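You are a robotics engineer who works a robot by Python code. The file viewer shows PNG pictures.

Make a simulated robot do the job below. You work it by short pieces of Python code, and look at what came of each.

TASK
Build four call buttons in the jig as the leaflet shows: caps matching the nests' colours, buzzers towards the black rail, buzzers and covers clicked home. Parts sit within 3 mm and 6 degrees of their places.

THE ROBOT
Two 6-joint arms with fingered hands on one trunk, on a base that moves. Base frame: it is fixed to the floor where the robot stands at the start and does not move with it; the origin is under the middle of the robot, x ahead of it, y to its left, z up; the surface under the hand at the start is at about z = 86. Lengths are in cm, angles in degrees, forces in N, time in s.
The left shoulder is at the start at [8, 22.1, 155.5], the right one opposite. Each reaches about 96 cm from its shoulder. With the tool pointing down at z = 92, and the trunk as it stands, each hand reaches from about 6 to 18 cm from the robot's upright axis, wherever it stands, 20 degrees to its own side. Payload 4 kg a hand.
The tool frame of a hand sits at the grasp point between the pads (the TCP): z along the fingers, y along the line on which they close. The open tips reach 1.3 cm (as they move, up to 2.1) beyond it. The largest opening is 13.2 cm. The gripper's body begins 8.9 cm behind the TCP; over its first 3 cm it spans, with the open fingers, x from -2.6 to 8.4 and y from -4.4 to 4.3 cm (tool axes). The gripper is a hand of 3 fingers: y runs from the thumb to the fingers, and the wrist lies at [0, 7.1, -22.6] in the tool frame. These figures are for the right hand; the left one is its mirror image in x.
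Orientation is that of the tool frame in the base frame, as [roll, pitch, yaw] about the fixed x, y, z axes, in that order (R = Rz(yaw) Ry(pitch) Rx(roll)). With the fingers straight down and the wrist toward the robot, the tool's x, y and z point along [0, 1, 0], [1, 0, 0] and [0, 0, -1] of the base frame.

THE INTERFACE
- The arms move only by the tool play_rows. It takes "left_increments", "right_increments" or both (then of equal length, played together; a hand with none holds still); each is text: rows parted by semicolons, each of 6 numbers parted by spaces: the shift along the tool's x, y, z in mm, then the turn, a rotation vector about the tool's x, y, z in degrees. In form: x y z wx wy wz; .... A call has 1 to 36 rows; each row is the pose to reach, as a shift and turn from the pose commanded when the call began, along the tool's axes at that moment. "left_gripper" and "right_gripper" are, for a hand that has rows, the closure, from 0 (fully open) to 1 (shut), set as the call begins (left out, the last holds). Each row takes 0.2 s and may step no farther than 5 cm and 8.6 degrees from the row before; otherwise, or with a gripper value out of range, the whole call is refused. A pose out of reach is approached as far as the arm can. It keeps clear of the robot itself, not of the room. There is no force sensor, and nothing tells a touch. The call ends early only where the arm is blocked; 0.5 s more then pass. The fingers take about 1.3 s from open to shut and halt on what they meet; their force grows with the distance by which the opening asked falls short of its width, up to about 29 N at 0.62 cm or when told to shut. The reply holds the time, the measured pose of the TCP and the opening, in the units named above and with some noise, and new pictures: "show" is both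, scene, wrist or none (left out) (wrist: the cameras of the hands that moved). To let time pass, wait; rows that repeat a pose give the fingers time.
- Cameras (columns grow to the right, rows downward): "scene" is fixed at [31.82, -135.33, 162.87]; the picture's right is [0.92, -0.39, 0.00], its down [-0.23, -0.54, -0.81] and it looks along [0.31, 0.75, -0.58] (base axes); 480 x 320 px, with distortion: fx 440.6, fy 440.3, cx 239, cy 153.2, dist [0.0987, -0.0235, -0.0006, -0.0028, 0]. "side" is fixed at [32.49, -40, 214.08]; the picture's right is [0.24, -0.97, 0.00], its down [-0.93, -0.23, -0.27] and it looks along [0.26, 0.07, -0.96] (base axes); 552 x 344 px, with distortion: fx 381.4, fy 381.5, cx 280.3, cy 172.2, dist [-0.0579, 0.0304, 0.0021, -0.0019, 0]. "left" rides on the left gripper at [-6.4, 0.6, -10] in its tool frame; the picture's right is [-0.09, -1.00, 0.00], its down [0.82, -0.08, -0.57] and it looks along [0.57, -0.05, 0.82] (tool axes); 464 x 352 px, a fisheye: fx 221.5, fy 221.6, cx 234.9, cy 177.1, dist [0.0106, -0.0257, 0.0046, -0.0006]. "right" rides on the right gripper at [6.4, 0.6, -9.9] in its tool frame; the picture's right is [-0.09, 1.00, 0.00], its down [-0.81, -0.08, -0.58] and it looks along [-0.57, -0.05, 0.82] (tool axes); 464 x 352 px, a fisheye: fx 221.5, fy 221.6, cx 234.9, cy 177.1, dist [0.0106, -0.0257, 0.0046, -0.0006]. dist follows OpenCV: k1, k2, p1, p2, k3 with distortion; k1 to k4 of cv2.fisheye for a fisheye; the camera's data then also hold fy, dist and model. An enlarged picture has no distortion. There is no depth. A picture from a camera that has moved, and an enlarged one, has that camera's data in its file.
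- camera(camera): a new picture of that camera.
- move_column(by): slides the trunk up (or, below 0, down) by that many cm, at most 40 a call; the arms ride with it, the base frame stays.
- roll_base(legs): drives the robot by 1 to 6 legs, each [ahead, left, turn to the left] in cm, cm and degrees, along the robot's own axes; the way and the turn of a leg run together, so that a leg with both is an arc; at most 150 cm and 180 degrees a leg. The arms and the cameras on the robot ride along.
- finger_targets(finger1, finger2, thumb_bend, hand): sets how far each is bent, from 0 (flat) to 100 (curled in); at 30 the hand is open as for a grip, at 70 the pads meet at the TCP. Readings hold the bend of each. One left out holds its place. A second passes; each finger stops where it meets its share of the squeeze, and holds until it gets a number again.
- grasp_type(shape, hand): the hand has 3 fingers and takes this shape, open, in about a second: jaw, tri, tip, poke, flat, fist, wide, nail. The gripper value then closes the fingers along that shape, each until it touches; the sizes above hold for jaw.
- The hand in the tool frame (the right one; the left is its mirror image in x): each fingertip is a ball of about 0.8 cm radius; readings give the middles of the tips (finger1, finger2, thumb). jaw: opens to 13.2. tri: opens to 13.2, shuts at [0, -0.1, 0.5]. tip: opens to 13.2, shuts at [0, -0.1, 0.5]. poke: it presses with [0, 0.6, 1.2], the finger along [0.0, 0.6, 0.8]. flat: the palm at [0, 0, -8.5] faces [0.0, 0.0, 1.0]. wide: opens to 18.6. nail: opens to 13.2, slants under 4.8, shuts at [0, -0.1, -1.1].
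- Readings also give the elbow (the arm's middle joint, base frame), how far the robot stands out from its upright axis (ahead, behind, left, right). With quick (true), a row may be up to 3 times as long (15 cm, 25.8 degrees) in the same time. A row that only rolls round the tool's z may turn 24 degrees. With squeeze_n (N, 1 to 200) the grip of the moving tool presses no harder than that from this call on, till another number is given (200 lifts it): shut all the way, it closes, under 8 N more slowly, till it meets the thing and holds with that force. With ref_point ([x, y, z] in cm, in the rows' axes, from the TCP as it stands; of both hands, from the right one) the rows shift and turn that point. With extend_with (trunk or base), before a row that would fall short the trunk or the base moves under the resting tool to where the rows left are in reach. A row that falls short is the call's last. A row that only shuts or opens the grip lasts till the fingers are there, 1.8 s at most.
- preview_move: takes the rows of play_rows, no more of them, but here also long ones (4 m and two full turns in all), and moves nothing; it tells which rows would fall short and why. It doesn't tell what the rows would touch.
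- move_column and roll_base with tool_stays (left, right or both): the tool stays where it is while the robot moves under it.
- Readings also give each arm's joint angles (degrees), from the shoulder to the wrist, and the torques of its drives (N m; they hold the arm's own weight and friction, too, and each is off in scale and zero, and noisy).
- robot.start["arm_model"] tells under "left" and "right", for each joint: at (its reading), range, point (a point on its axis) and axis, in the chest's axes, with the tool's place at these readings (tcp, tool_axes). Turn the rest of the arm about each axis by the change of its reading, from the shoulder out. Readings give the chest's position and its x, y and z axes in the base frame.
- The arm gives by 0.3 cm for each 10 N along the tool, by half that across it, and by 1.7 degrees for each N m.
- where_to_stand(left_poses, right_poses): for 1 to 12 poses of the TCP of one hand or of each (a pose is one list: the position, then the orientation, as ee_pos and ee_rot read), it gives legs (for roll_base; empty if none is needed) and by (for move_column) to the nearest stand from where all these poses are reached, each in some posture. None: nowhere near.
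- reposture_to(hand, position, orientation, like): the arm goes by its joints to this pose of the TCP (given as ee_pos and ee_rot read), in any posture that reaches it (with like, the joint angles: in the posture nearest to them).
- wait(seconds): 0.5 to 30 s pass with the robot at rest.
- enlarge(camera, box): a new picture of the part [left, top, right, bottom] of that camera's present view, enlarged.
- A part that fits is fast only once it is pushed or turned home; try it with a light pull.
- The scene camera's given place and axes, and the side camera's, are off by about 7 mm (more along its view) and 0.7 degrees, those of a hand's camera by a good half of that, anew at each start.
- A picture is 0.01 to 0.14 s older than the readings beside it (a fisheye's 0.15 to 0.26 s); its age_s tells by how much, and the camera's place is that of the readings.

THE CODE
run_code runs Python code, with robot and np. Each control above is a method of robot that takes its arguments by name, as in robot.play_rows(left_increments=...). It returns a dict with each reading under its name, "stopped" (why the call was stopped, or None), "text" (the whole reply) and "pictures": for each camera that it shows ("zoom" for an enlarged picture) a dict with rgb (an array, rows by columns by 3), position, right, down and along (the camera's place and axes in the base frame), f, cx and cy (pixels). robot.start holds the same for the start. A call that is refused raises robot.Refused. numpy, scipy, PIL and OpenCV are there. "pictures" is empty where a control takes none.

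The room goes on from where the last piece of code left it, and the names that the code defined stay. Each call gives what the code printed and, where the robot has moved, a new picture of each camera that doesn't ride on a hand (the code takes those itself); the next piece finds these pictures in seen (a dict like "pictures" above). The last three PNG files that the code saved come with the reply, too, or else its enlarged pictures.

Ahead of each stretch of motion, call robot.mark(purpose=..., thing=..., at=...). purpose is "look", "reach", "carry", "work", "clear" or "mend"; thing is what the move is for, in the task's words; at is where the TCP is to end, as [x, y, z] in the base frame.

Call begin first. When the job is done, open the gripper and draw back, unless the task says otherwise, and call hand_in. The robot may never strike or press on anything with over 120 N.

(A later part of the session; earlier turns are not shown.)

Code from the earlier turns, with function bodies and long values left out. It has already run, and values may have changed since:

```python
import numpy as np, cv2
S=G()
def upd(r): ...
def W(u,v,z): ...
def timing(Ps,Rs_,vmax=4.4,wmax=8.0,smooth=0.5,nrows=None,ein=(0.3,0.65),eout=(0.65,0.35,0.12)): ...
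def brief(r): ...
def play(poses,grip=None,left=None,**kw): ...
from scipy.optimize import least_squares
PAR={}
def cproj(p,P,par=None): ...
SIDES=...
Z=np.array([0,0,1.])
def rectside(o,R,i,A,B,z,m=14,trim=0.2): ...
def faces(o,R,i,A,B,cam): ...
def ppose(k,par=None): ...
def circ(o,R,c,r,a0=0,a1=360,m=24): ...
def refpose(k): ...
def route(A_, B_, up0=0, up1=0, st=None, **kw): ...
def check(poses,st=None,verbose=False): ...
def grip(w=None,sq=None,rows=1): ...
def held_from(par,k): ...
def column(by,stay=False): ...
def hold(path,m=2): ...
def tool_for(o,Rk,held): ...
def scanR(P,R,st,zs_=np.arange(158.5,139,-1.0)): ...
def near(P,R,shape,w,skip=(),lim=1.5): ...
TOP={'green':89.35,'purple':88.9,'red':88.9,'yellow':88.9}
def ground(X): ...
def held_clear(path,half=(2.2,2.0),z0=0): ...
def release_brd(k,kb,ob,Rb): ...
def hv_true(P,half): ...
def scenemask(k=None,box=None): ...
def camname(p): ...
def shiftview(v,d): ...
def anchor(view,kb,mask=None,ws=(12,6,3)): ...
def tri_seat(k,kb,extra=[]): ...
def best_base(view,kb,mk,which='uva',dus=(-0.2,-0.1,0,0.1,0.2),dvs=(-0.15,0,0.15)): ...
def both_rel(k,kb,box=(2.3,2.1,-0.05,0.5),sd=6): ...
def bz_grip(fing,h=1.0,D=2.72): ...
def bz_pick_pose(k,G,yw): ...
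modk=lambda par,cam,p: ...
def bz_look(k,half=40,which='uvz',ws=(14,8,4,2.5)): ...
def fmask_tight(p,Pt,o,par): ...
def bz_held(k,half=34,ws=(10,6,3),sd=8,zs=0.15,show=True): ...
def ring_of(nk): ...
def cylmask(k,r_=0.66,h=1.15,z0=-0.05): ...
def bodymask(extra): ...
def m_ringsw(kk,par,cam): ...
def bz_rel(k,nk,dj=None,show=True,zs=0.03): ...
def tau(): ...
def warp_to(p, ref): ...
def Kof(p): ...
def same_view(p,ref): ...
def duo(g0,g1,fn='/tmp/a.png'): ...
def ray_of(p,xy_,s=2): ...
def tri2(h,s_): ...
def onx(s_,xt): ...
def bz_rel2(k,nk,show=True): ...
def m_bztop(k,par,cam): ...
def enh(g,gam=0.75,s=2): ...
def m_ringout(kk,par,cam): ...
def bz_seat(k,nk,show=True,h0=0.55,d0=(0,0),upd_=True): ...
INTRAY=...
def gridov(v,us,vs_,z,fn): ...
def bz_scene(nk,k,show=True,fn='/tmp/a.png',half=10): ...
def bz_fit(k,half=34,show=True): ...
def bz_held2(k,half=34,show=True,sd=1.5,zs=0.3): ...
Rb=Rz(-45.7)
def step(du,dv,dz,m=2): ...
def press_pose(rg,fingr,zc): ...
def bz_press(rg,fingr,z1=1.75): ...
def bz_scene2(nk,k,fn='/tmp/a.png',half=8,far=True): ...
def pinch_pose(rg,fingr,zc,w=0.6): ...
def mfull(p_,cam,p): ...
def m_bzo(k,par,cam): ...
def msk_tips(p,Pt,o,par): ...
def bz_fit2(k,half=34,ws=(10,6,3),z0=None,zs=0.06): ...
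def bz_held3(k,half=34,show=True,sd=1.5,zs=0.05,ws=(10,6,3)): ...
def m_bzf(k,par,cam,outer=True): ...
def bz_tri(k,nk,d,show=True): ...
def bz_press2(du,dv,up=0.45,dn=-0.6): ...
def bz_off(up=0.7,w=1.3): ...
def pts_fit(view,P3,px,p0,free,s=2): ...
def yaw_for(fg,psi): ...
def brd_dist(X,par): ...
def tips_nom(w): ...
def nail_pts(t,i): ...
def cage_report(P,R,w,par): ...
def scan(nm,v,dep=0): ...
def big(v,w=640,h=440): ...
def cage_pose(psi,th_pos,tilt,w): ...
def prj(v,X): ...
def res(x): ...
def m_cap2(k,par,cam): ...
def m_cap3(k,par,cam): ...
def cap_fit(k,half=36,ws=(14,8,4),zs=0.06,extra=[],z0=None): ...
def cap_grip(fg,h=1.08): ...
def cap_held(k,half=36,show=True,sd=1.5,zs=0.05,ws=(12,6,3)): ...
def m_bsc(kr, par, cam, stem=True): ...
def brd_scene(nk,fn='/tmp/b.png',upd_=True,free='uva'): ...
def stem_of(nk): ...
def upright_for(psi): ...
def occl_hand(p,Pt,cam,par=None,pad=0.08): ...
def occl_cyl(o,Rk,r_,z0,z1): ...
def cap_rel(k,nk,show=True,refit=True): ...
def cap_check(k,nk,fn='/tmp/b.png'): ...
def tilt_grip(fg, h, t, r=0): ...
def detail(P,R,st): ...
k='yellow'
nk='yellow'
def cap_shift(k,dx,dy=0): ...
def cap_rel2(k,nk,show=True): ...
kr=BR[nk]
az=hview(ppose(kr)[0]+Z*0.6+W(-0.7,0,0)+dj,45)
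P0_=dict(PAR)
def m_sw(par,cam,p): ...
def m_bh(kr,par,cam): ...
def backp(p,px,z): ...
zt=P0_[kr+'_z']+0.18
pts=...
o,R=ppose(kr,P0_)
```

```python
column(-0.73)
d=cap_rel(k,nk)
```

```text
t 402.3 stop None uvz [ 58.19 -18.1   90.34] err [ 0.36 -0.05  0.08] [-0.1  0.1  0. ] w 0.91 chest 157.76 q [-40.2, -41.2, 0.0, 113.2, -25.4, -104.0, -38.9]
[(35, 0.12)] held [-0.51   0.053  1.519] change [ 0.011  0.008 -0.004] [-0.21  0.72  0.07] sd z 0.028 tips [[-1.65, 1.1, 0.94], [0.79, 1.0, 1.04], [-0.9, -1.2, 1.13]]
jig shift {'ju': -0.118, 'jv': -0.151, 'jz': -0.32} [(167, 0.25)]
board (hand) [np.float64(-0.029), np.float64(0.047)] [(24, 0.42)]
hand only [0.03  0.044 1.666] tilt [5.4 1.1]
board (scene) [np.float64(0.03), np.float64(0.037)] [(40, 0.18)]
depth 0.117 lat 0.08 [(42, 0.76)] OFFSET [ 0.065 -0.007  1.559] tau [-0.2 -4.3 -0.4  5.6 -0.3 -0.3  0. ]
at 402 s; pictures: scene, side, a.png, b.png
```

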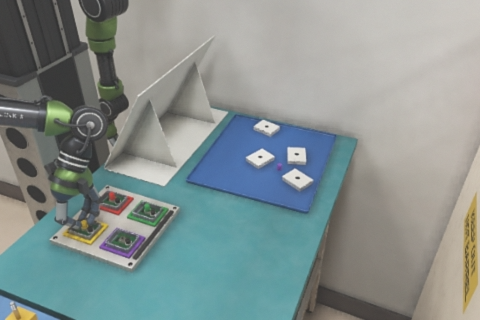

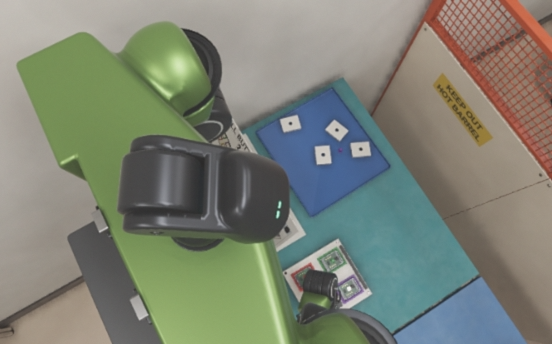

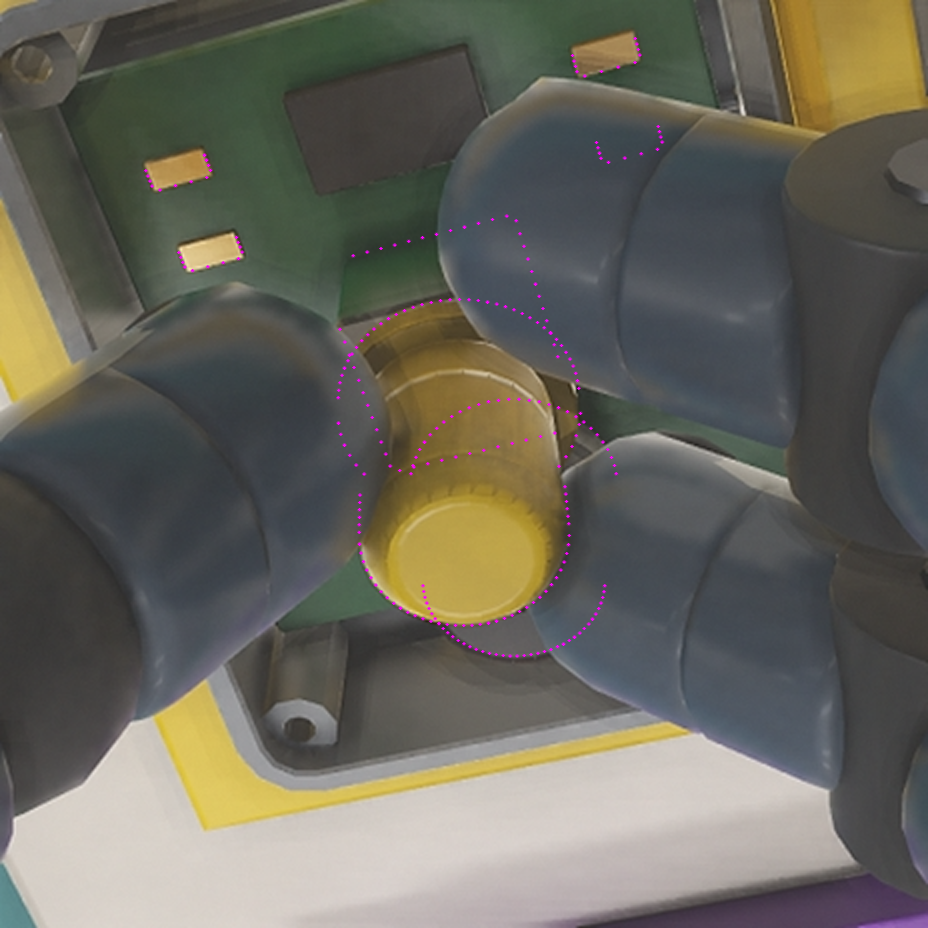

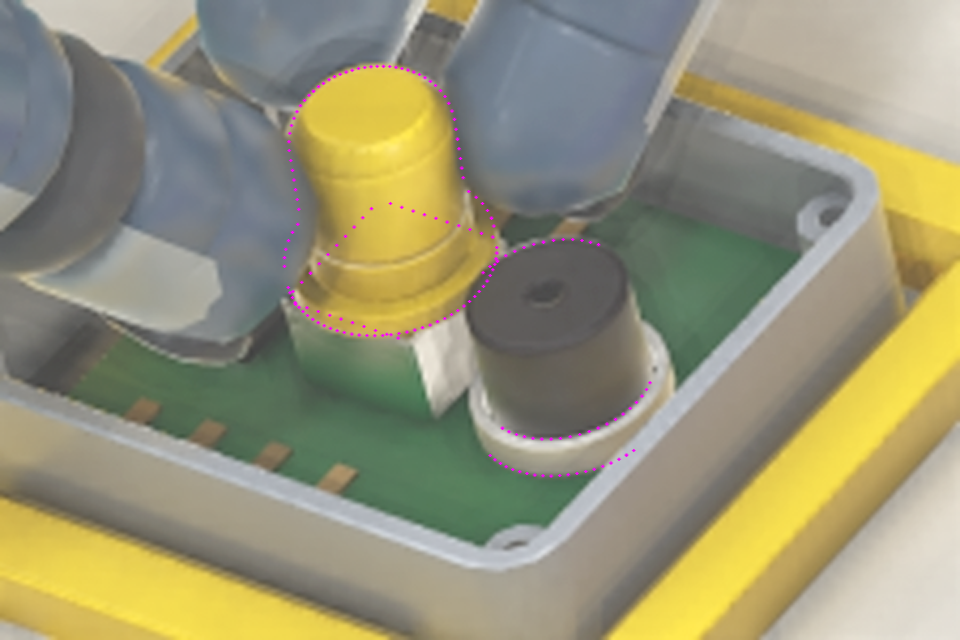

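```python
robot.mark(purpose='clear',thing='yellow cap',at=[float(x) for x in S.cmd['right'][0]+Z*2])
grip(w=1.4,rows=2);TOP['yellow']=90.5
cap_check('yellow','yellow')
k='purple';nk='purple';PAR[k+'_a']=0
zs=np.arange(153,144,-0.5);print('    ',' '.join('%4d'%(z*10%1000) for z in zs))
for t,r in ((0,0),(0,-2),(5,0)):
  Gt=tilt_grip(2,1.08,t,r)
  for psi in (60,70,80,90,100):
    Bk=bz_pick_pose(k,Gt,yaw_for(2,psi));print('%4d'%psi,scanR(*Bk,S.st,zs),near(*Bk,'jaw',1.4,skip=(k,)))
```

```text
t 403.5 stop None uvz [ 58.2  -18.09  90.31] err [ 0.37 -0.05  0.05] [-0.1  0.1  0. ] w 1.5 chest 157.77 q [-40.2, -41.2, 0.0, 113.1, -25.4, -103.9, -38.9]
tips [[1.25, 1.38, 0.53], [-1.2, 1.34, 0.49], [0.02, -1.56, 0.42]]
board [np.float64(0.057), np.float64(0.061)] [(36, 0.15)]
cap bottom 1.408 [(50, 0.87)]
      530  525  520  515  510  505  500  495  490  485  480  475  470  465  460  455  450  445
  60    r    r    r    r    r    r    r    r    r    r    r  9.7  8.4  7.5    j    j    j    j {'cov2': 0.89, 'cov3': 1.35}
  70    r    r    r    r    r    r    r    r    r    r  8.7  7.6  6.8  6.1  5.6    j    j    j {'cov2': 0.67, 'cov3': 1.07}
  80    r    r    r    r    r    r    r    r  8.5  7.4  6.6  5.8  5.2  4.7  4.3    j    j    j {'cov2': 0.6, 'cov3': 0.82}
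  90    r    r    r    r    r  9.5  8.1  7.0  6.1  5.4  4.8  4.2  3.8  3.4  3.0  2.8  2.4    j {'cov2': 0.69, 'cov3': 0.62}
 100    r    r    r  8.7  7.5  6.5  5.6  4.9  4.3  3.7  3.2  2.8  2.5  2.2  2.0  1.5  1.1  0.8 {'cov2': 0.91, 'cov3': 0.48}
  60    r    r    r    r    r    r    r    r    r    r    r    r    r    r  9.6  8.4    j    j {'cov2': 0.82, 'cov3': 1.35}
  70    r    r    r    r    r    r    r    r    r    r    r    r    r  8.5  7.5  6.8    j    j {'cov2': 0.6, 'cov3': 1.07}
  80    r    r    r    r    r    r    r    r    r    r    r  8.2  7.1  6.4  5.7  5.2    j    j {'cov2': 0.53, 'cov3': 0.81}
  90    r    r    r    r    r    r    r    r  8.7  7.5  6.5  5.7  5.1  4.5  4.1  3.7  3.4    j {'cov2': 0.63, 'cov3': 0.61}
 100    r    r    r    r    r  9.1  7.7  6.6  5.7  5.0  4.4  3.8  3.3  2.9  2.6  2.3  2.0  1.6 {'cov2': 0.86, 'cov3': 0.47}
  60    r    r    r    r    r    r    r    r    r  9.9  9.2  8.3  7.5  6.9    j    j    j    j {'cov2': 0.97, 'cov3': 1.36}
  70    r    r    r    r    r    r    r    r    r  9.5  8.4  7.6  6.9  6.3  5.9    j    j    j {'cov2': 0.74, 'cov3': 1.1}
  80    r    r    r    r    r    r    r    r  9.4  8.2  7.4  6.6  6.0  5.5  5.1  4.8    j    j {'cov2': 0.64, 'cov3': 0.9}
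  90    r    r    r    r    r    r  9.9  8.7  7.7  6.9  6.2  5.6  5.0  4.6  4.3  4.0  3.6  3.2 {'cov2': 0.69, 'cov3': 0.73}
 100    r    r    r    r    r  9.0  7.8  6.9  6.1  5.5  4.9  4.4  4.0  3.6  3.3  3.1  2.6  2.3 {'cov2': 0.89, 'cov3': 0.62}
at 403 s; pictures: scene, side, b.png
```

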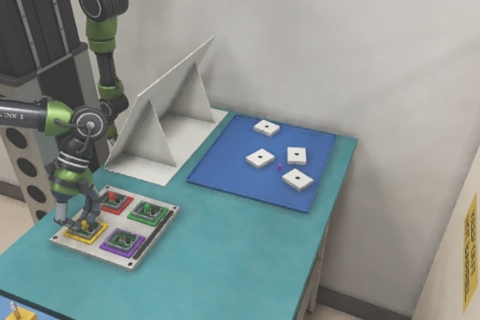

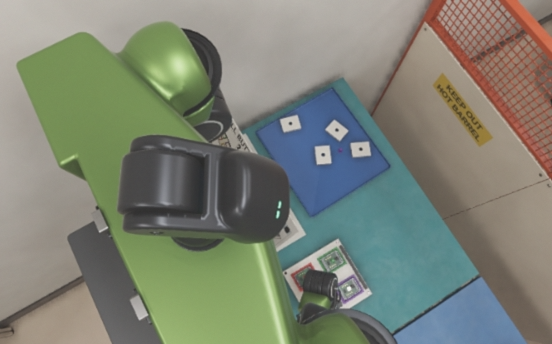

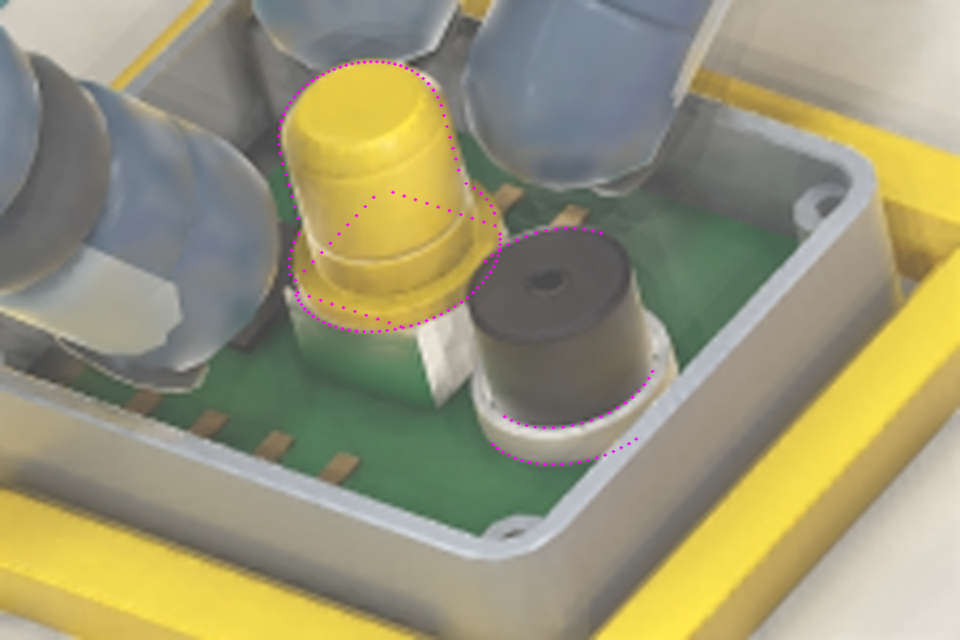

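```python
S.st=(*S.st[:3],S.r['chest position'][2]);psi=88;G=tilt_grip(2,1.08,2,0);zt=148.6;dz=S.st[3]-zt
Bk=bz_pick_pose(k,G,yaw_for(2,psi));H=(Bk[0]+Z*(2.0+dz)+W(-0.25,-0.3,0),Bk[1])
path=timing(*route(S.cmd['right'],H,2.2,0,zmin=91.2,wtilt=0.2),vmax=4.4,wmax=7.8,ein=(0.2,0.35,0.7),eout=(0.7,0.4,0.15))
Q=check(path,verbose=True)
for z in np.linspace(0,dz,5): check([(H[0]-Z*z,H[1])],(*S.st[:3],S.st[3]-z))
check([Bk],(*S.st[:3],zt));print(near(*Bk,'jaw',1.5,skip=(k,)))
```

```text
0 [ 58.1 -18.1  91. ] [ -38.  -42.  115.  -26. -103.  -41.] c8.3 w53.0 s12.3 low88.6 tilt0
1 [ 58.8 -17.6  92.2] [ -38.  -42.  117.  -26. -105.  -42.] c8.0 w52.6 s12.3 low89.8 tilt0
2 [ 60.7 -16.   93.6] [ -38.  -40.  119.  -27. -107.  -45.] c7.0 w51.4 s12.0 low91.1 tilt1
3 [ 63.8 -13.4  94.3] [ -38.  -35.  118.  -27. -108.  -48.] c5.6 w49.5 s11.8 low91.9 tilt3
4 [ 67.  -10.7  94.5] [ -38.  -30.  116.  -28. -109.  -51.] c4.7 w47.3 s11.6 low92.0 tilt5
5 [70.  -7.9 94.4] [ -38.  -24.  113.  -28. -110.  -52.] c4.5 w44.9 s11.5 low91.9 tilt6
6 [73.  -5.  94.1] [ -39.  -19.  109.  -28. -110.  -53.] c5.3 w42.3 s10.9 low91.6 tilt6
7 [75.8 -2.  93.9] [ -40.  -13.  104.  -28. -110.  -54.] c6.0 w39.4 s10.9 low91.4 tilt7
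8 [78.5  1.2 93.8] [ -42.   -7.   98.  -28. -110.  -54.] c6.2 w36.4 s11.5 low91.2 tilt7
9 [81.   4.4 93.8] [ -43.   -1.   92.  -28. -110.  -54.] c5.8 w33.1 s12.9 low91.2 tilt7
10 [83.4  7.8 94. ] [ -44.    6.   84.  -28. -110.  -53.] c4.6 w29.7 s14.0 low91.5 tilt7
11 [85.5 11.3 94.5] [ -45.   12.   77.  -27. -110.  -51.] c4.6 w26.0 s14.8 low92.0 tilt6
12 [87.5 14.9 95.4] [ -46.   20.   68.  -26. -110.  -49.] c5.3 w22.2 s15.8 low92.9 tilt6
13 [89.2 18.4 96.7] [ -48.   28.   57.  -25. -110.  -46.] c7.1 w18.3 s17.0 low94.3 tilt5
14 [90.2 20.8 98. ] [ -49.   34.   49.  -24. -110.  -44.] c9.2 w15.5 s17.8 low95.6 tilt4
15 [90.7 22.1 98.8] [ -49.   38.   44.  -24. -110.  -42.] c11.0 w14.0 s18.4 low96.4 tilt3
16 [90.8 22.6 99.2] [ -49.   39.   42.  -23. -110.  -42.] c11.7 w13.4 s18.6 low96.7 tilt3
17 rows; leaflet 4.5 wall 13.4 self 10.9 jmargin 4.6 J4min 42 low 88.6 tilt 7 dq 10
1 rows; leaflet 11.7 wall 13.4 self 18.6 jmargin 5.0 J4min 42 low 96.7 tilt 3 dq 0
1 rows; leaflet 9.8 wall 13.4 self 18.6 jmargin 5.0 J4min 42 low 94.4 tilt 3 dq 0
1 rows; leaflet 7.9 wall 13.4 self 18.6 jmargin 5.0 J4min 42 low 92.2 tilt 3 dq 0
1 rows; leaflet 6.1 wall 13.4 self 18.6 jmargin 5.0 J4min 42 low 89.9 tilt 3 dq 0
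1 rows; leaflet 4.6 wall 13.4 self 18.6 jmargin 5.0 J4min 42 low 87.6 tilt 3 dq 0
1 rows; leaflet 6.4 wall 13.1 self 19.1 jmargin 11.2 J4min 31 low 85.6 tilt 3 dq 0
{'cov2': 0.63, 'cov3': 0.68}
at 403 s; pictures: none, as the robot has not moved
```

```python
robot.mark(purpose='reach',thing='purple cap',at=[float(x) for x in Bk[0]])
play(path);column(-dz);S.st=(*S.st[:3],S.r['chest position'][2])
cap_fit(k,ws=(40,24,14,8,4),zs=0.03);print(G[0],tau())
```

```text
t 408.2 stop None uvz [91.02 22.79 99.02] err [ 0.25 -0.03 -0.14] [ 0.  -0.2  0. ] w 1.57 chest 157.88 q [-49.2, 40.1, 0.0, 40.2, -23.2, -109.2, -41.3]
t 410.0 stop None uvz [91.24 22.71 89.95] err [ 0.35 -0.24 -0.04] [-0.   0.1  0.2] w 1.57 chest 148.47 q [-49.1, 40.2, 0.0, 40.1, -23.2, -109.4, -41.5]
[91.472 22.728 86.475] z0 86.47 [(44, 0.21)] tips [[-1.77, 1.42, 3.1], [0.59, 1.23, 3.08], [-0.71, -1.64, 3.02]] in tool [-0.68 -0.06  3.51]
[-0.61458352 -0.05576887  1.53346055] [ 0.4 19.6 -0.6  6.  -0.3 -0.3  0.1]
at 410 s; pictures: scene, side, a.png
```

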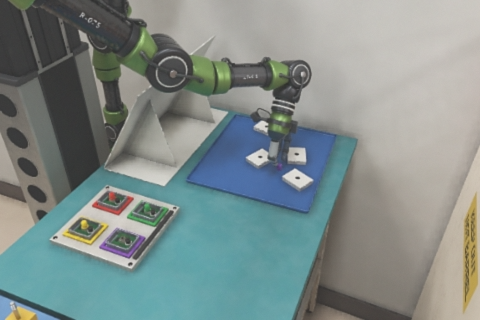

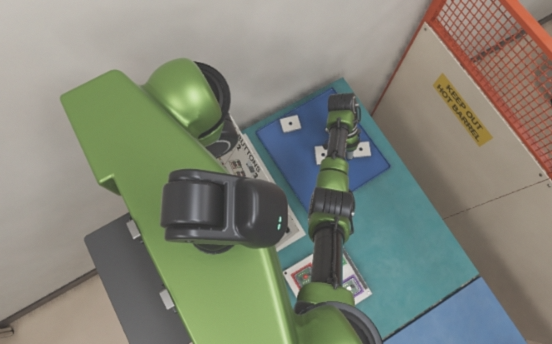

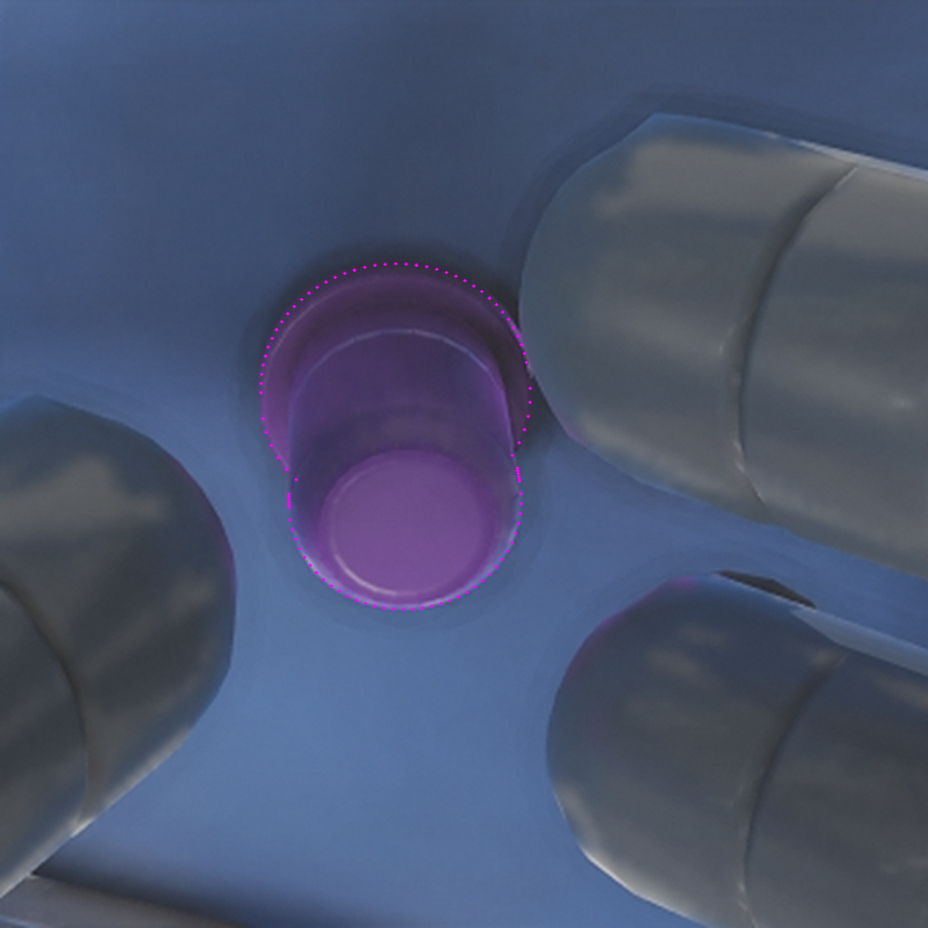

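```python
Bk=bz_pick_pose(k,G,yaw_for(2,psi));dd=Rb.T@(Bk[0]-S.cmd['right'][0]);print(dd)
check([(S.cmd['right'][0]+Z*dd[2],S.cmd['right'][1])],(*S.st[:3],S.st[3]+dd[2]))
column(dd[2]-0.03)
cap_fit(k,ws=(12,8,4),zs=0.05);print(G[0],tau())
```

```text
[ 0.05109595  0.09890569 -1.97251476]
1 rows; leaflet 3.6 wall 13.4 self 18.6 jmargin 4.7 J4min 42 low 85.6 tilt 3 dq 0
t 410.8 stop None uvz [91.08 22.7  87.97] err [ 0.23 -0.13 -0.02] [-0.   0.1  0.2] w 1.57 chest 146.61 q [-49.1, 40.2, 0.0, 40.2, -23.2, -109.6, -41.5]
[91.396 22.756 86.414] z0 86.42 [(11, 0.94)] tips [[-1.69, 1.4, 1.16], [0.67, 1.19, 1.14], [-0.64, -1.67, 1.08]] in tool [-0.59  0.07  1.57]
[-0.61458352 -0.05576887  1.53346055] [ 0.5 18.8 -0.4  6.1 -0.4 -0.3  0. ]
at 411 s; pictures: scene, side, a.png
```

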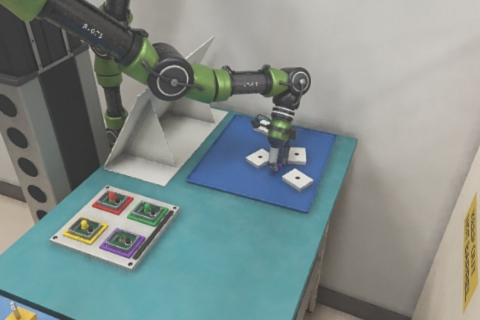

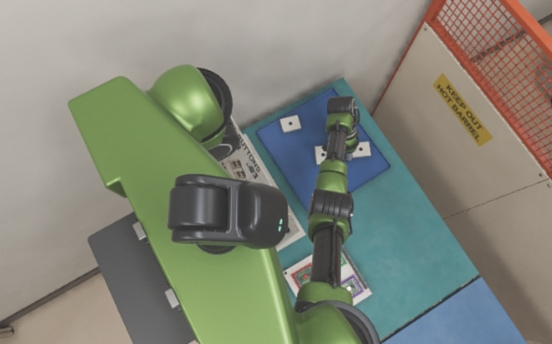

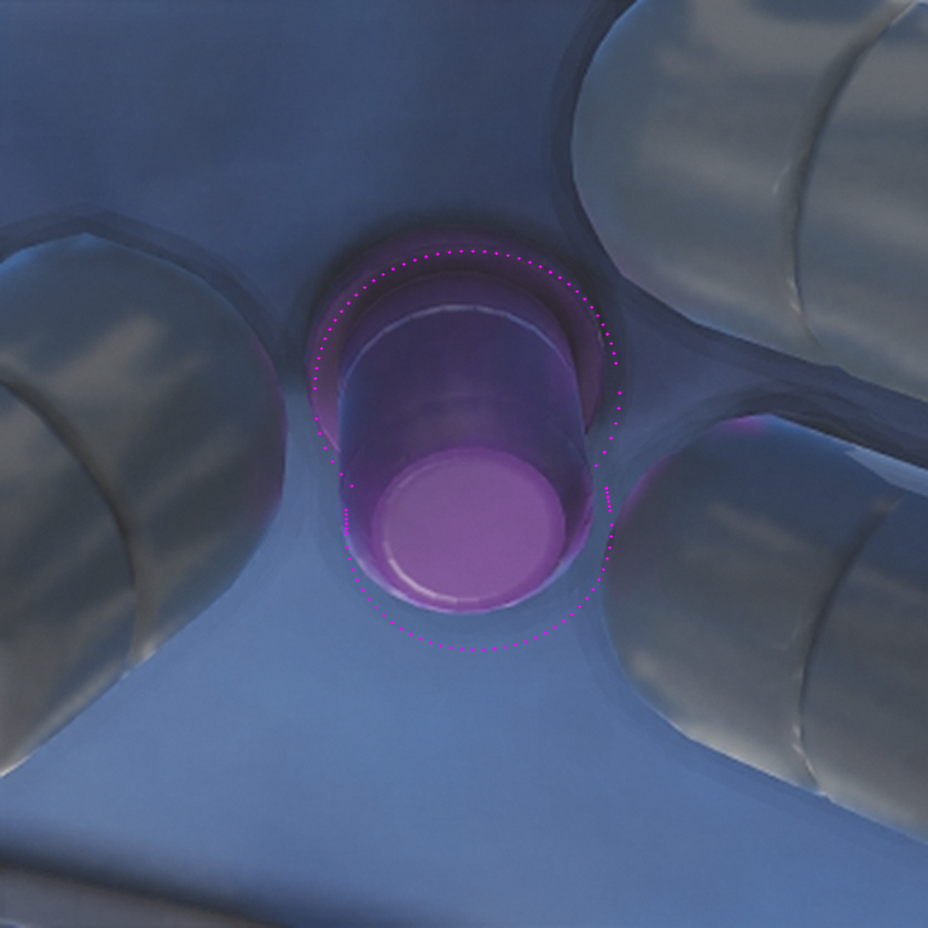

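```python
PAR.update(purple_u=91.45,purple_v=22.73)
a=cap_fit(k,ws=(24,14,8,4),zs=0.08);print(G[0],tau(),a.get('age_s'))
```

```text
[91.696 22.773 86.421] z0 86.42 [(13, 0.35)] tips [[-1.99, 1.38, 1.16], [0.37, 1.18, 1.13], [-0.94, -1.68, 1.07]] in tool [-0.88  0.1   1.56]
[-0.61458352 -0.05576887  1.53346055] [ 0.5 18.8 -0.4  6.1 -0.4 -0.3  0. ] 0.229
at 411 s; pictures: a.png
```

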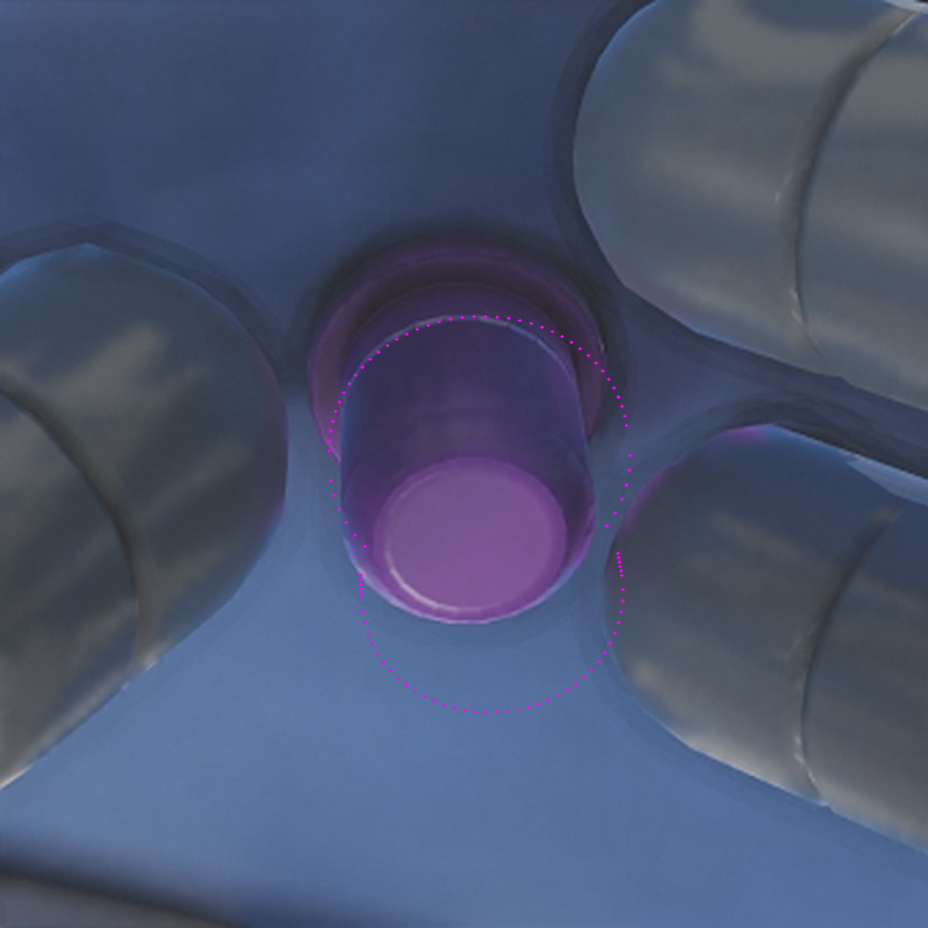

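```python
def settle(): brief(upd(robot.wait(seconds=0.5)))
settle();PAR.update(purple_u=91.45,purple_v=22.73)
a=cap_fit(k,ws=(14,8,4),zs=0.08);print(G[0],tau(),a.get('age_s'))
```

```text
t 411.3 stop None uvz [91.12 22.74 87.85] err [ 0.28 -0.13 -0.14] [-0.   0.1  0.2] w 1.58 chest 146.63 q [-49.1, 40.2, 0.0, 40.1, -23.2, -109.4, -41.4]
[91.523 22.76  86.481] z0 86.46 [(30, 0.38)] tips [[-1.81, 1.39, 1.09], [0.54, 1.19, 1.07], [-0.73, -1.66, 1.12]] in tool [-0.71  0.08  1.5 ]
[-0.61458352 -0.05576887  1.53346055] [ 0.3 19.4 -0.3  6.2 -0.4 -0.4  0. ] 0.241
at 411 s; pictures: scene, side, a.png
```

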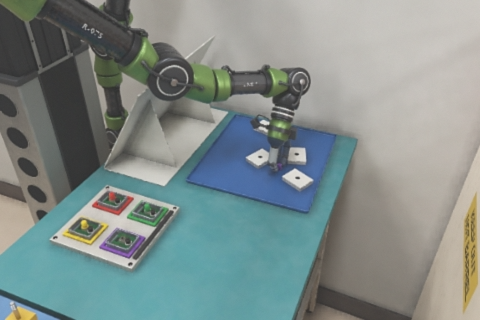

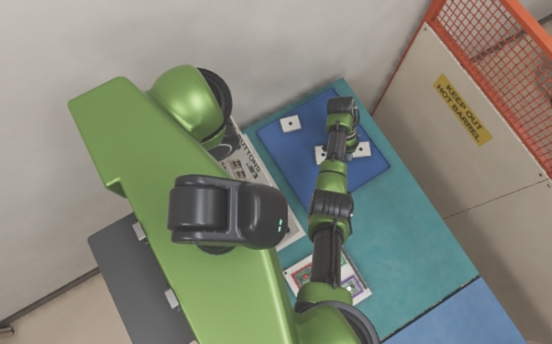

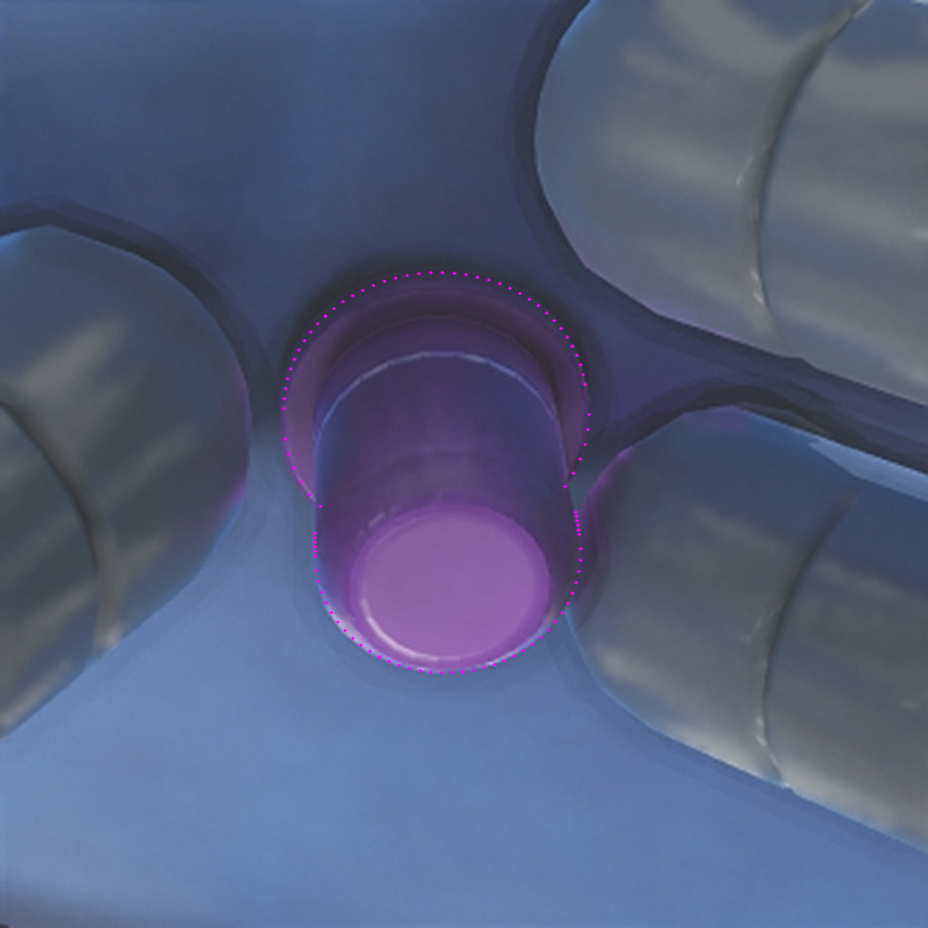

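```python
step(0.08,0.07,0.0,m=3)
a=cap_fit(k,ws=(14,8,4),zs=0.06);print(G[0],tau())
```

```text
t 412.3 stop None uvz [91.21 22.86 88.03] err [ 0.33 -0.1   0.04] [-0.   0.1  0.2] w 1.45 chest 146.6 q [-49.1, 40.5, 0.0, 39.6, -23.2, -109.3, -41.3]
[91.481 22.718 86.519] z0 86.53 [(34, 0.28)] tips [[-1.69, 1.5, 1.06], [0.66, 1.3, 1.03], [-0.62, -1.57, 1.05]] in tool [-0.59 -0.03  1.46]
[-0.61458352 -0.05576887  1.53346055] [ 0.9 18.2 -0.4  6.3 -0.4 -0.3 -0. ]
at 412 s; pictures: scene, side, a.png
```

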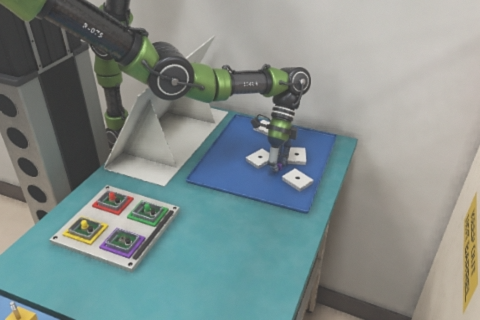

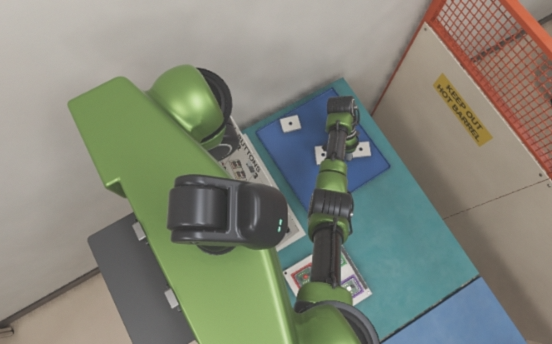

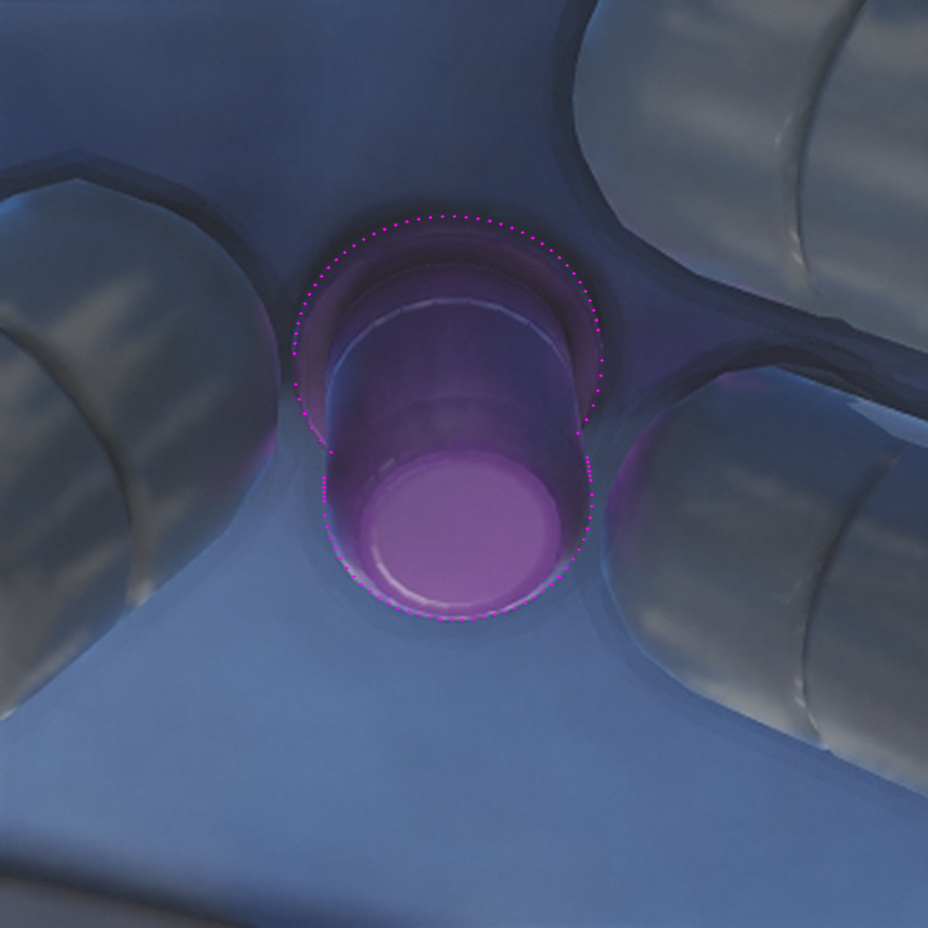

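```python
S.held=held_from(PAR,k)
grip(w=0.45,sq=3);cap_held(k,ws=(8,5,3))
up=5.5;st2=(*S.st[:3],S.r['chest position'][2]+up);A_=(S.cmd['right'][0]+Z*up,S.cmd['right'][1])
B=tool_for(stem_of(nk)+Z*2.3+W(-0.05,0.0,0),upright_for(85),S.held)
path=timing(*route(A_,B,0,1.0,st=st2,zmin=91.0,wtilt=0.3),vmax=3.6,wmax=7.0,ein=(0.15,0.35,0.7),eout=(0.7,0.45,0.25,0.1))
Q=check(path,st2,verbose=True);print(held_clear(path,(0.8,0.8)))
```

```text
t 413.4 stop None uvz [91.21 22.84 87.99] err [ 0.32 -0.12  0.  ] [-0.   0.1  0.2] w 0.83 chest 146.6 q [-49.1, 40.5, 0.0, 39.6, -23.2, -109.2, -41.3]
tips [[1.24, 0.98, 0.4], [-1.23, 1.18, 0.49], [-0.03, -1.11, 0.27]]
[(22, 0.18)] held [-0.539  0.033  1.41 ] change [ 0.052  0.064 -0.053] [1.07 2.68 0.15] sd z 0.043 tips [[-1.79, 0.93, 1.01], [0.69, 1.06, 1.02], [-0.58, -1.2, 1.04]]
0 [91.1 22.2 93.5] [ -49.   39.   43.  -24. -110.  -43.] c6.8 w13.9 s18.6 low91.1 tilt3
1 [91.5 21.1 93.5] [ -48.   36.   47.  -25. -110.  -46.] c5.9 w15.2 s18.4 low91.0 tilt4
2 [92.1 18.8 93.4] [ -46.   32.   55.  -27. -110.  -51.] c4.8 w17.9 s18.0 low91.0 tilt5
3 [92.2 15.3 93.4] [ -43.   26.   64.  -29. -110.  -58.] c4.4 w21.6 s17.3 low91.0 tilt5
4 [91.6 11.9 93.4] [ -41.   20.   73.  -32. -110.  -64.] c4.6 w25.0 s16.5 low91.0 tilt5
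5 [90.4  8.7 93.4] [ -40.   15.   81.  -33. -110.  -68.] c5.0 w28.1 s15.7 low91.0 tilt5
6 [88.8  5.7 93.5] [ -38.    9.   88.  -35. -110.  -71.] c5.5 w31.1 s14.9 low91.0 tilt5
7 [87.   2.8 93.5] [ -37.    4.   94.  -36. -110.  -73.] c6.0 w33.9 s14.1 low91.1 tilt5
8 [85.  -0.  93.7] [ -36.   -1.  100.  -36. -110.  -74.] c7.0 w36.7 s13.2 low91.2 tilt5
9 [82.8 -2.8 93.8] [ -34.   -6.  106.  -36. -110.  -75.] c8.1 w39.3 s11.8 low91.3 tilt5
10 [80.6 -5.4 94. ] [ -32.  -11.  111.  -37. -110.  -75.] c8.8 w41.9 s10.6 low91.5 tilt5
11 [78.3 -8.  94.2] [ -30.  -15.  115.  -36. -109.  -75.] c9.0 w44.5 s9.8 low91.7 tilt5
12 [ 76.  -10.5  94.4] [ -28.  -20.  119.  -36. -109.  -75.] c9.1 w46.9 s9.2 low91.9 tilt5
13 [ 73.6 -12.9  94.3] [ -25.  -25.  122.  -36. -107.  -74.] c9.1 w49.4 s8.9 low91.8 tilt5
14 [ 71.1 -15.3  93.7] [ -21.  -29.  124.  -35. -105.  -73.] c9.6 w51.7 s8.5 low91.3 tilt5
15 [ 69.5 -16.8  92.9] [ -18.  -32.  124.  -35. -102.  -72.] c10.1 w53.1 s8.3 low90.4 tilt4
16 [ 68.5 -17.6  92. ] [ -17.  -34.  124.  -35. -100.  -72.] c10.4 w53.9 s8.0 low89.5 tilt4
17 [ 68.1 -18.   91.3] [-16. -34. 123. -35. -99. -71.] c10.5 w54.3 s7.8 low88.9 tilt4
18 [ 67.9 -18.1  91.1] [-15. -34. 122. -35. -99. -71.] c10.6 w54.4 s7.7 low88.6 tilt4
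19 rows; leaflet 4.4 wall 13.9 self 7.7 jmargin 4.7 J4min 43 low 88.6 tilt 5 dq 10
[4.  4.  3.9 4.  4.  4.  4.  5.7 5.8 5.9 6.2 6.4 4.7 4.6 3.5 2.2 1.3 0.6
 0.3]
at 413 s; pictures: scene, side, a.png
```

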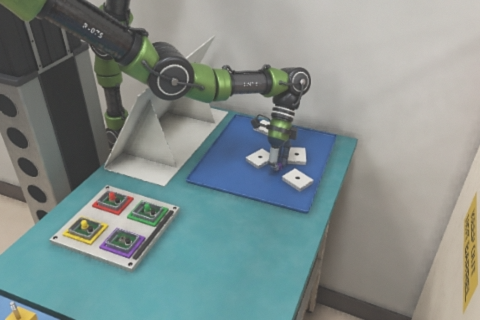

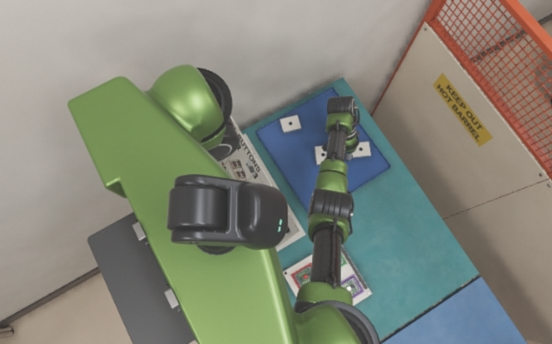

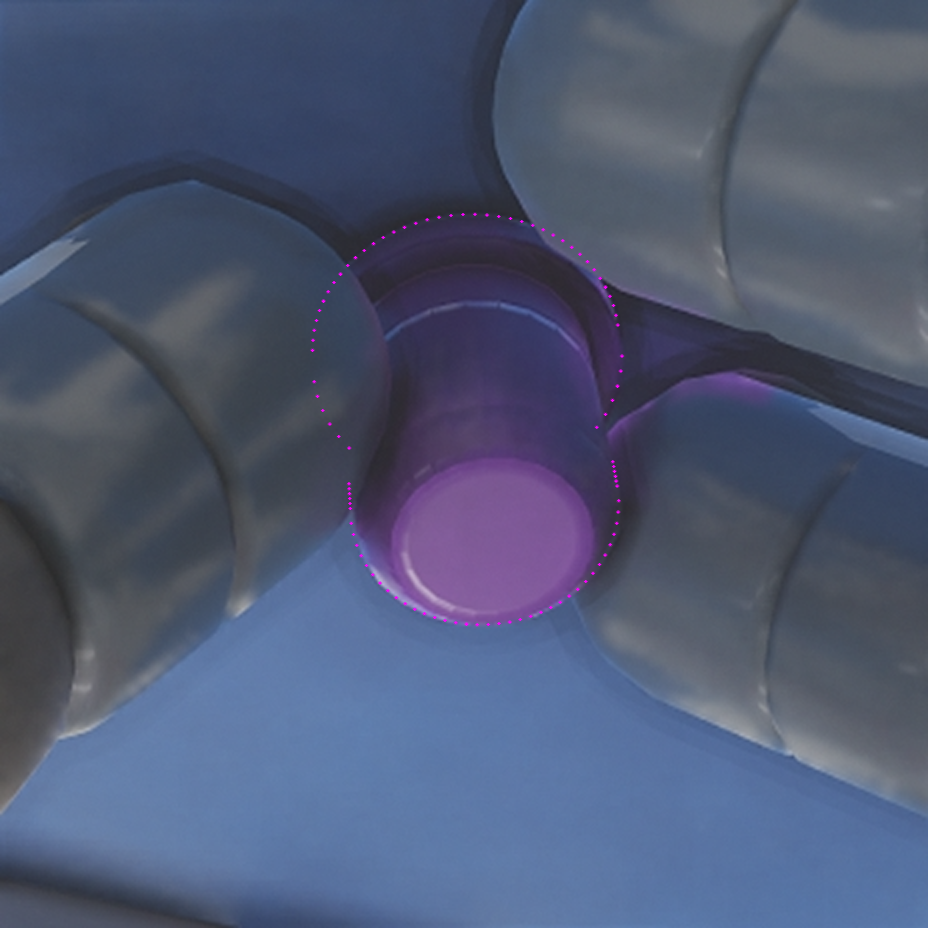

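```python
robot.mark(purpose='carry',thing='purple cap',at=[float(x) for x in B[0]-Z*0.9])
column(up);S.st=(*S.st[:3],S.r['chest position'][2])
play(hold(path,3));INTRAY.remove(k)
d=cap_rel(k,nk)
```

```text
t 414.7 stop None uvz [91.18 22.7  93.36] err [ 0.2  -0.19 -0.13] [-0.   0.1  0.2] w 0.82 chest 151.91 q [-49.1, 40.5, 0.0, 39.6, -23.2, -109.3, -41.4]
t 419.9 stop None uvz [ 68.2  -17.91  91.22] err [ 0.32 -0.06  0.15] [-0.3  0.2  0. ] w 0.82 chest 152.1 q [-16.8, -33.8, 0.0, 122.3, -34.8, -100.0, -70.0]
[(35, 0.14)] held [-0.535 -0.015  1.412] change [ 0.004 -0.048  0.002] [ 1.36 -0.86 -0.11] sd z 0.028 tips [[-1.77, 0.95, 1.06], [0.71, 1.08, 1.04], [-0.56, -1.18, 1.03]]
jig shift {'ju': -0.038, 'jv': -0.029, 'jz': -0.057} [(123, 0.41)]
board (hand) [np.float64(-0.071), np.float64(0.017)] [(29, 0.3)]
hand only [ 0.056 -0.045  2.346] tilt [-0.9  1.8]
board (scene) [np.float64(0.003), np.float64(0.006)] [(50, 0.21)]
depth 0.185 lat -0.085 [(44, 0.45)] OFFSET [ 0.176 -0.02   2.202] tau [ 0.1 -1.5 -0.3  6.5 -0.5 -0.2  0. ]
at 420 s; pictures: scene, side, a.png, b.png
```

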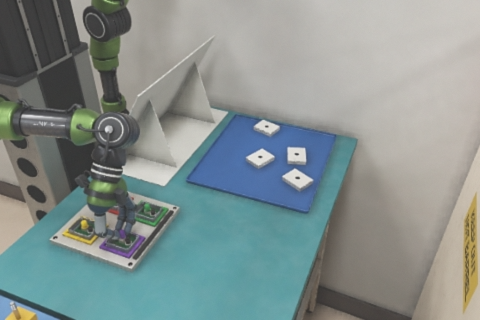

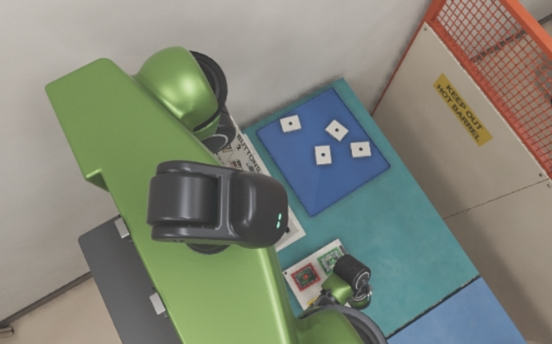

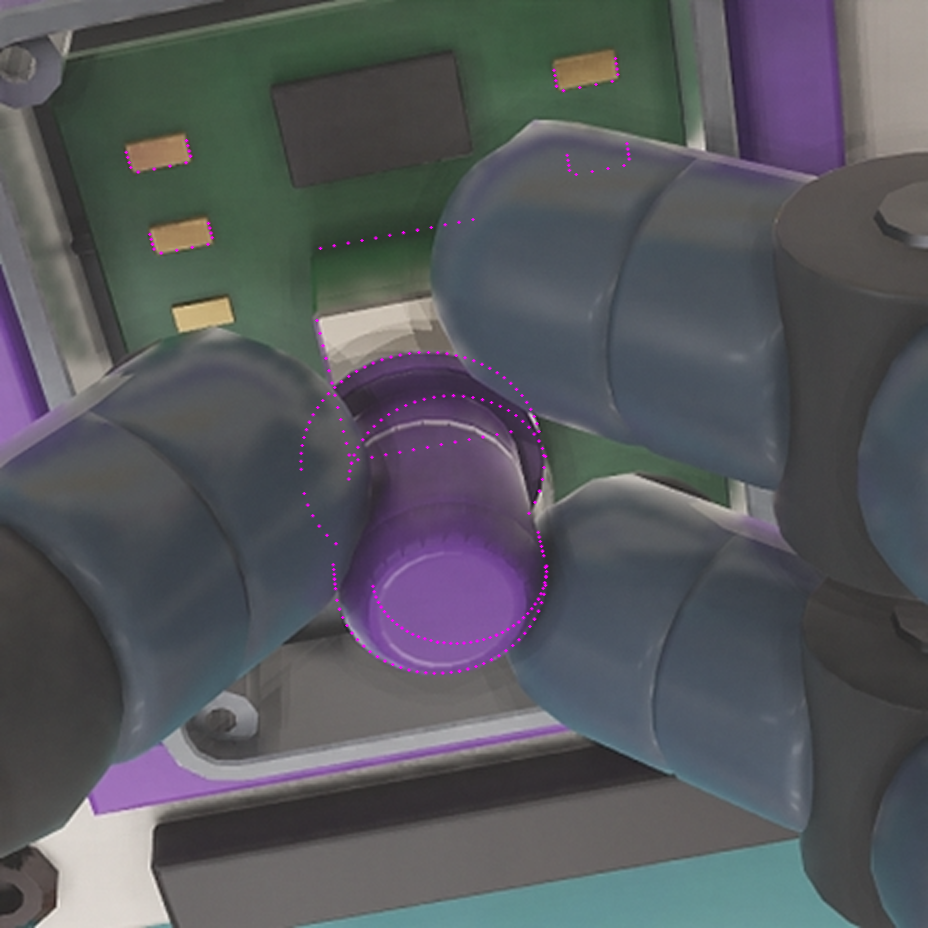

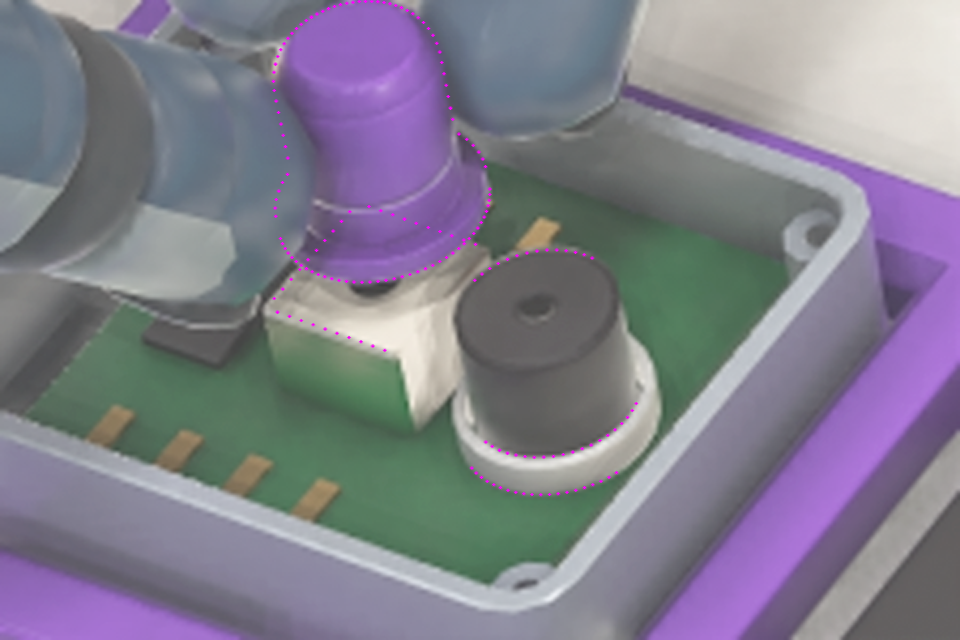

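```python
S.held=(S.held[0]+np.array([-0.05,0,0.1]),S.held[1])
step(-0.16,0.0,0.0,m=3)
d=cap_rel(k,nk)
```

```text
t 420.8 stop None uvz [ 68.08 -17.85  91.02] err [ 0.39 -0.04 -0.05] [-0.3  0.2  0. ] w 0.82 chest 152.1 q [-17.2, -34.0, 0.0, 122.4, -34.7, -100.1, -69.6]
[(27, 0.29)] held [-0.609 -0.022  1.517] change [-0.024 -0.007  0.005] [-1.86 -2.44 -0.15] sd z 0.029 tips [[-1.79, 0.99, 1.22], [0.68, 1.12, 1.08], [-0.59, -1.14, 1.19]]
jig shift {'ju': -0.168, 'jv': -0.167, 'jz': -0.055} [(126, 0.39)]
board (hand) [np.float64(-0.071), np.float64(0.019)] [(30, 0.36)]
hand only [0.104 0.085 2.242] tilt [-3.5  0.1]
board (scene) [np.float64(0.002), np.float64(0.005)] [(59, 0.22)]
depth -0.006 lat 0.024 [(39, 0.48)] OFFSET [0.095 0.076 2.244] tau [ 0.3 -2.2 -0.4  6.8 -0.5 -0.2 -0. ]
at 421 s; pictures: scene, side, a.png, b.png
```

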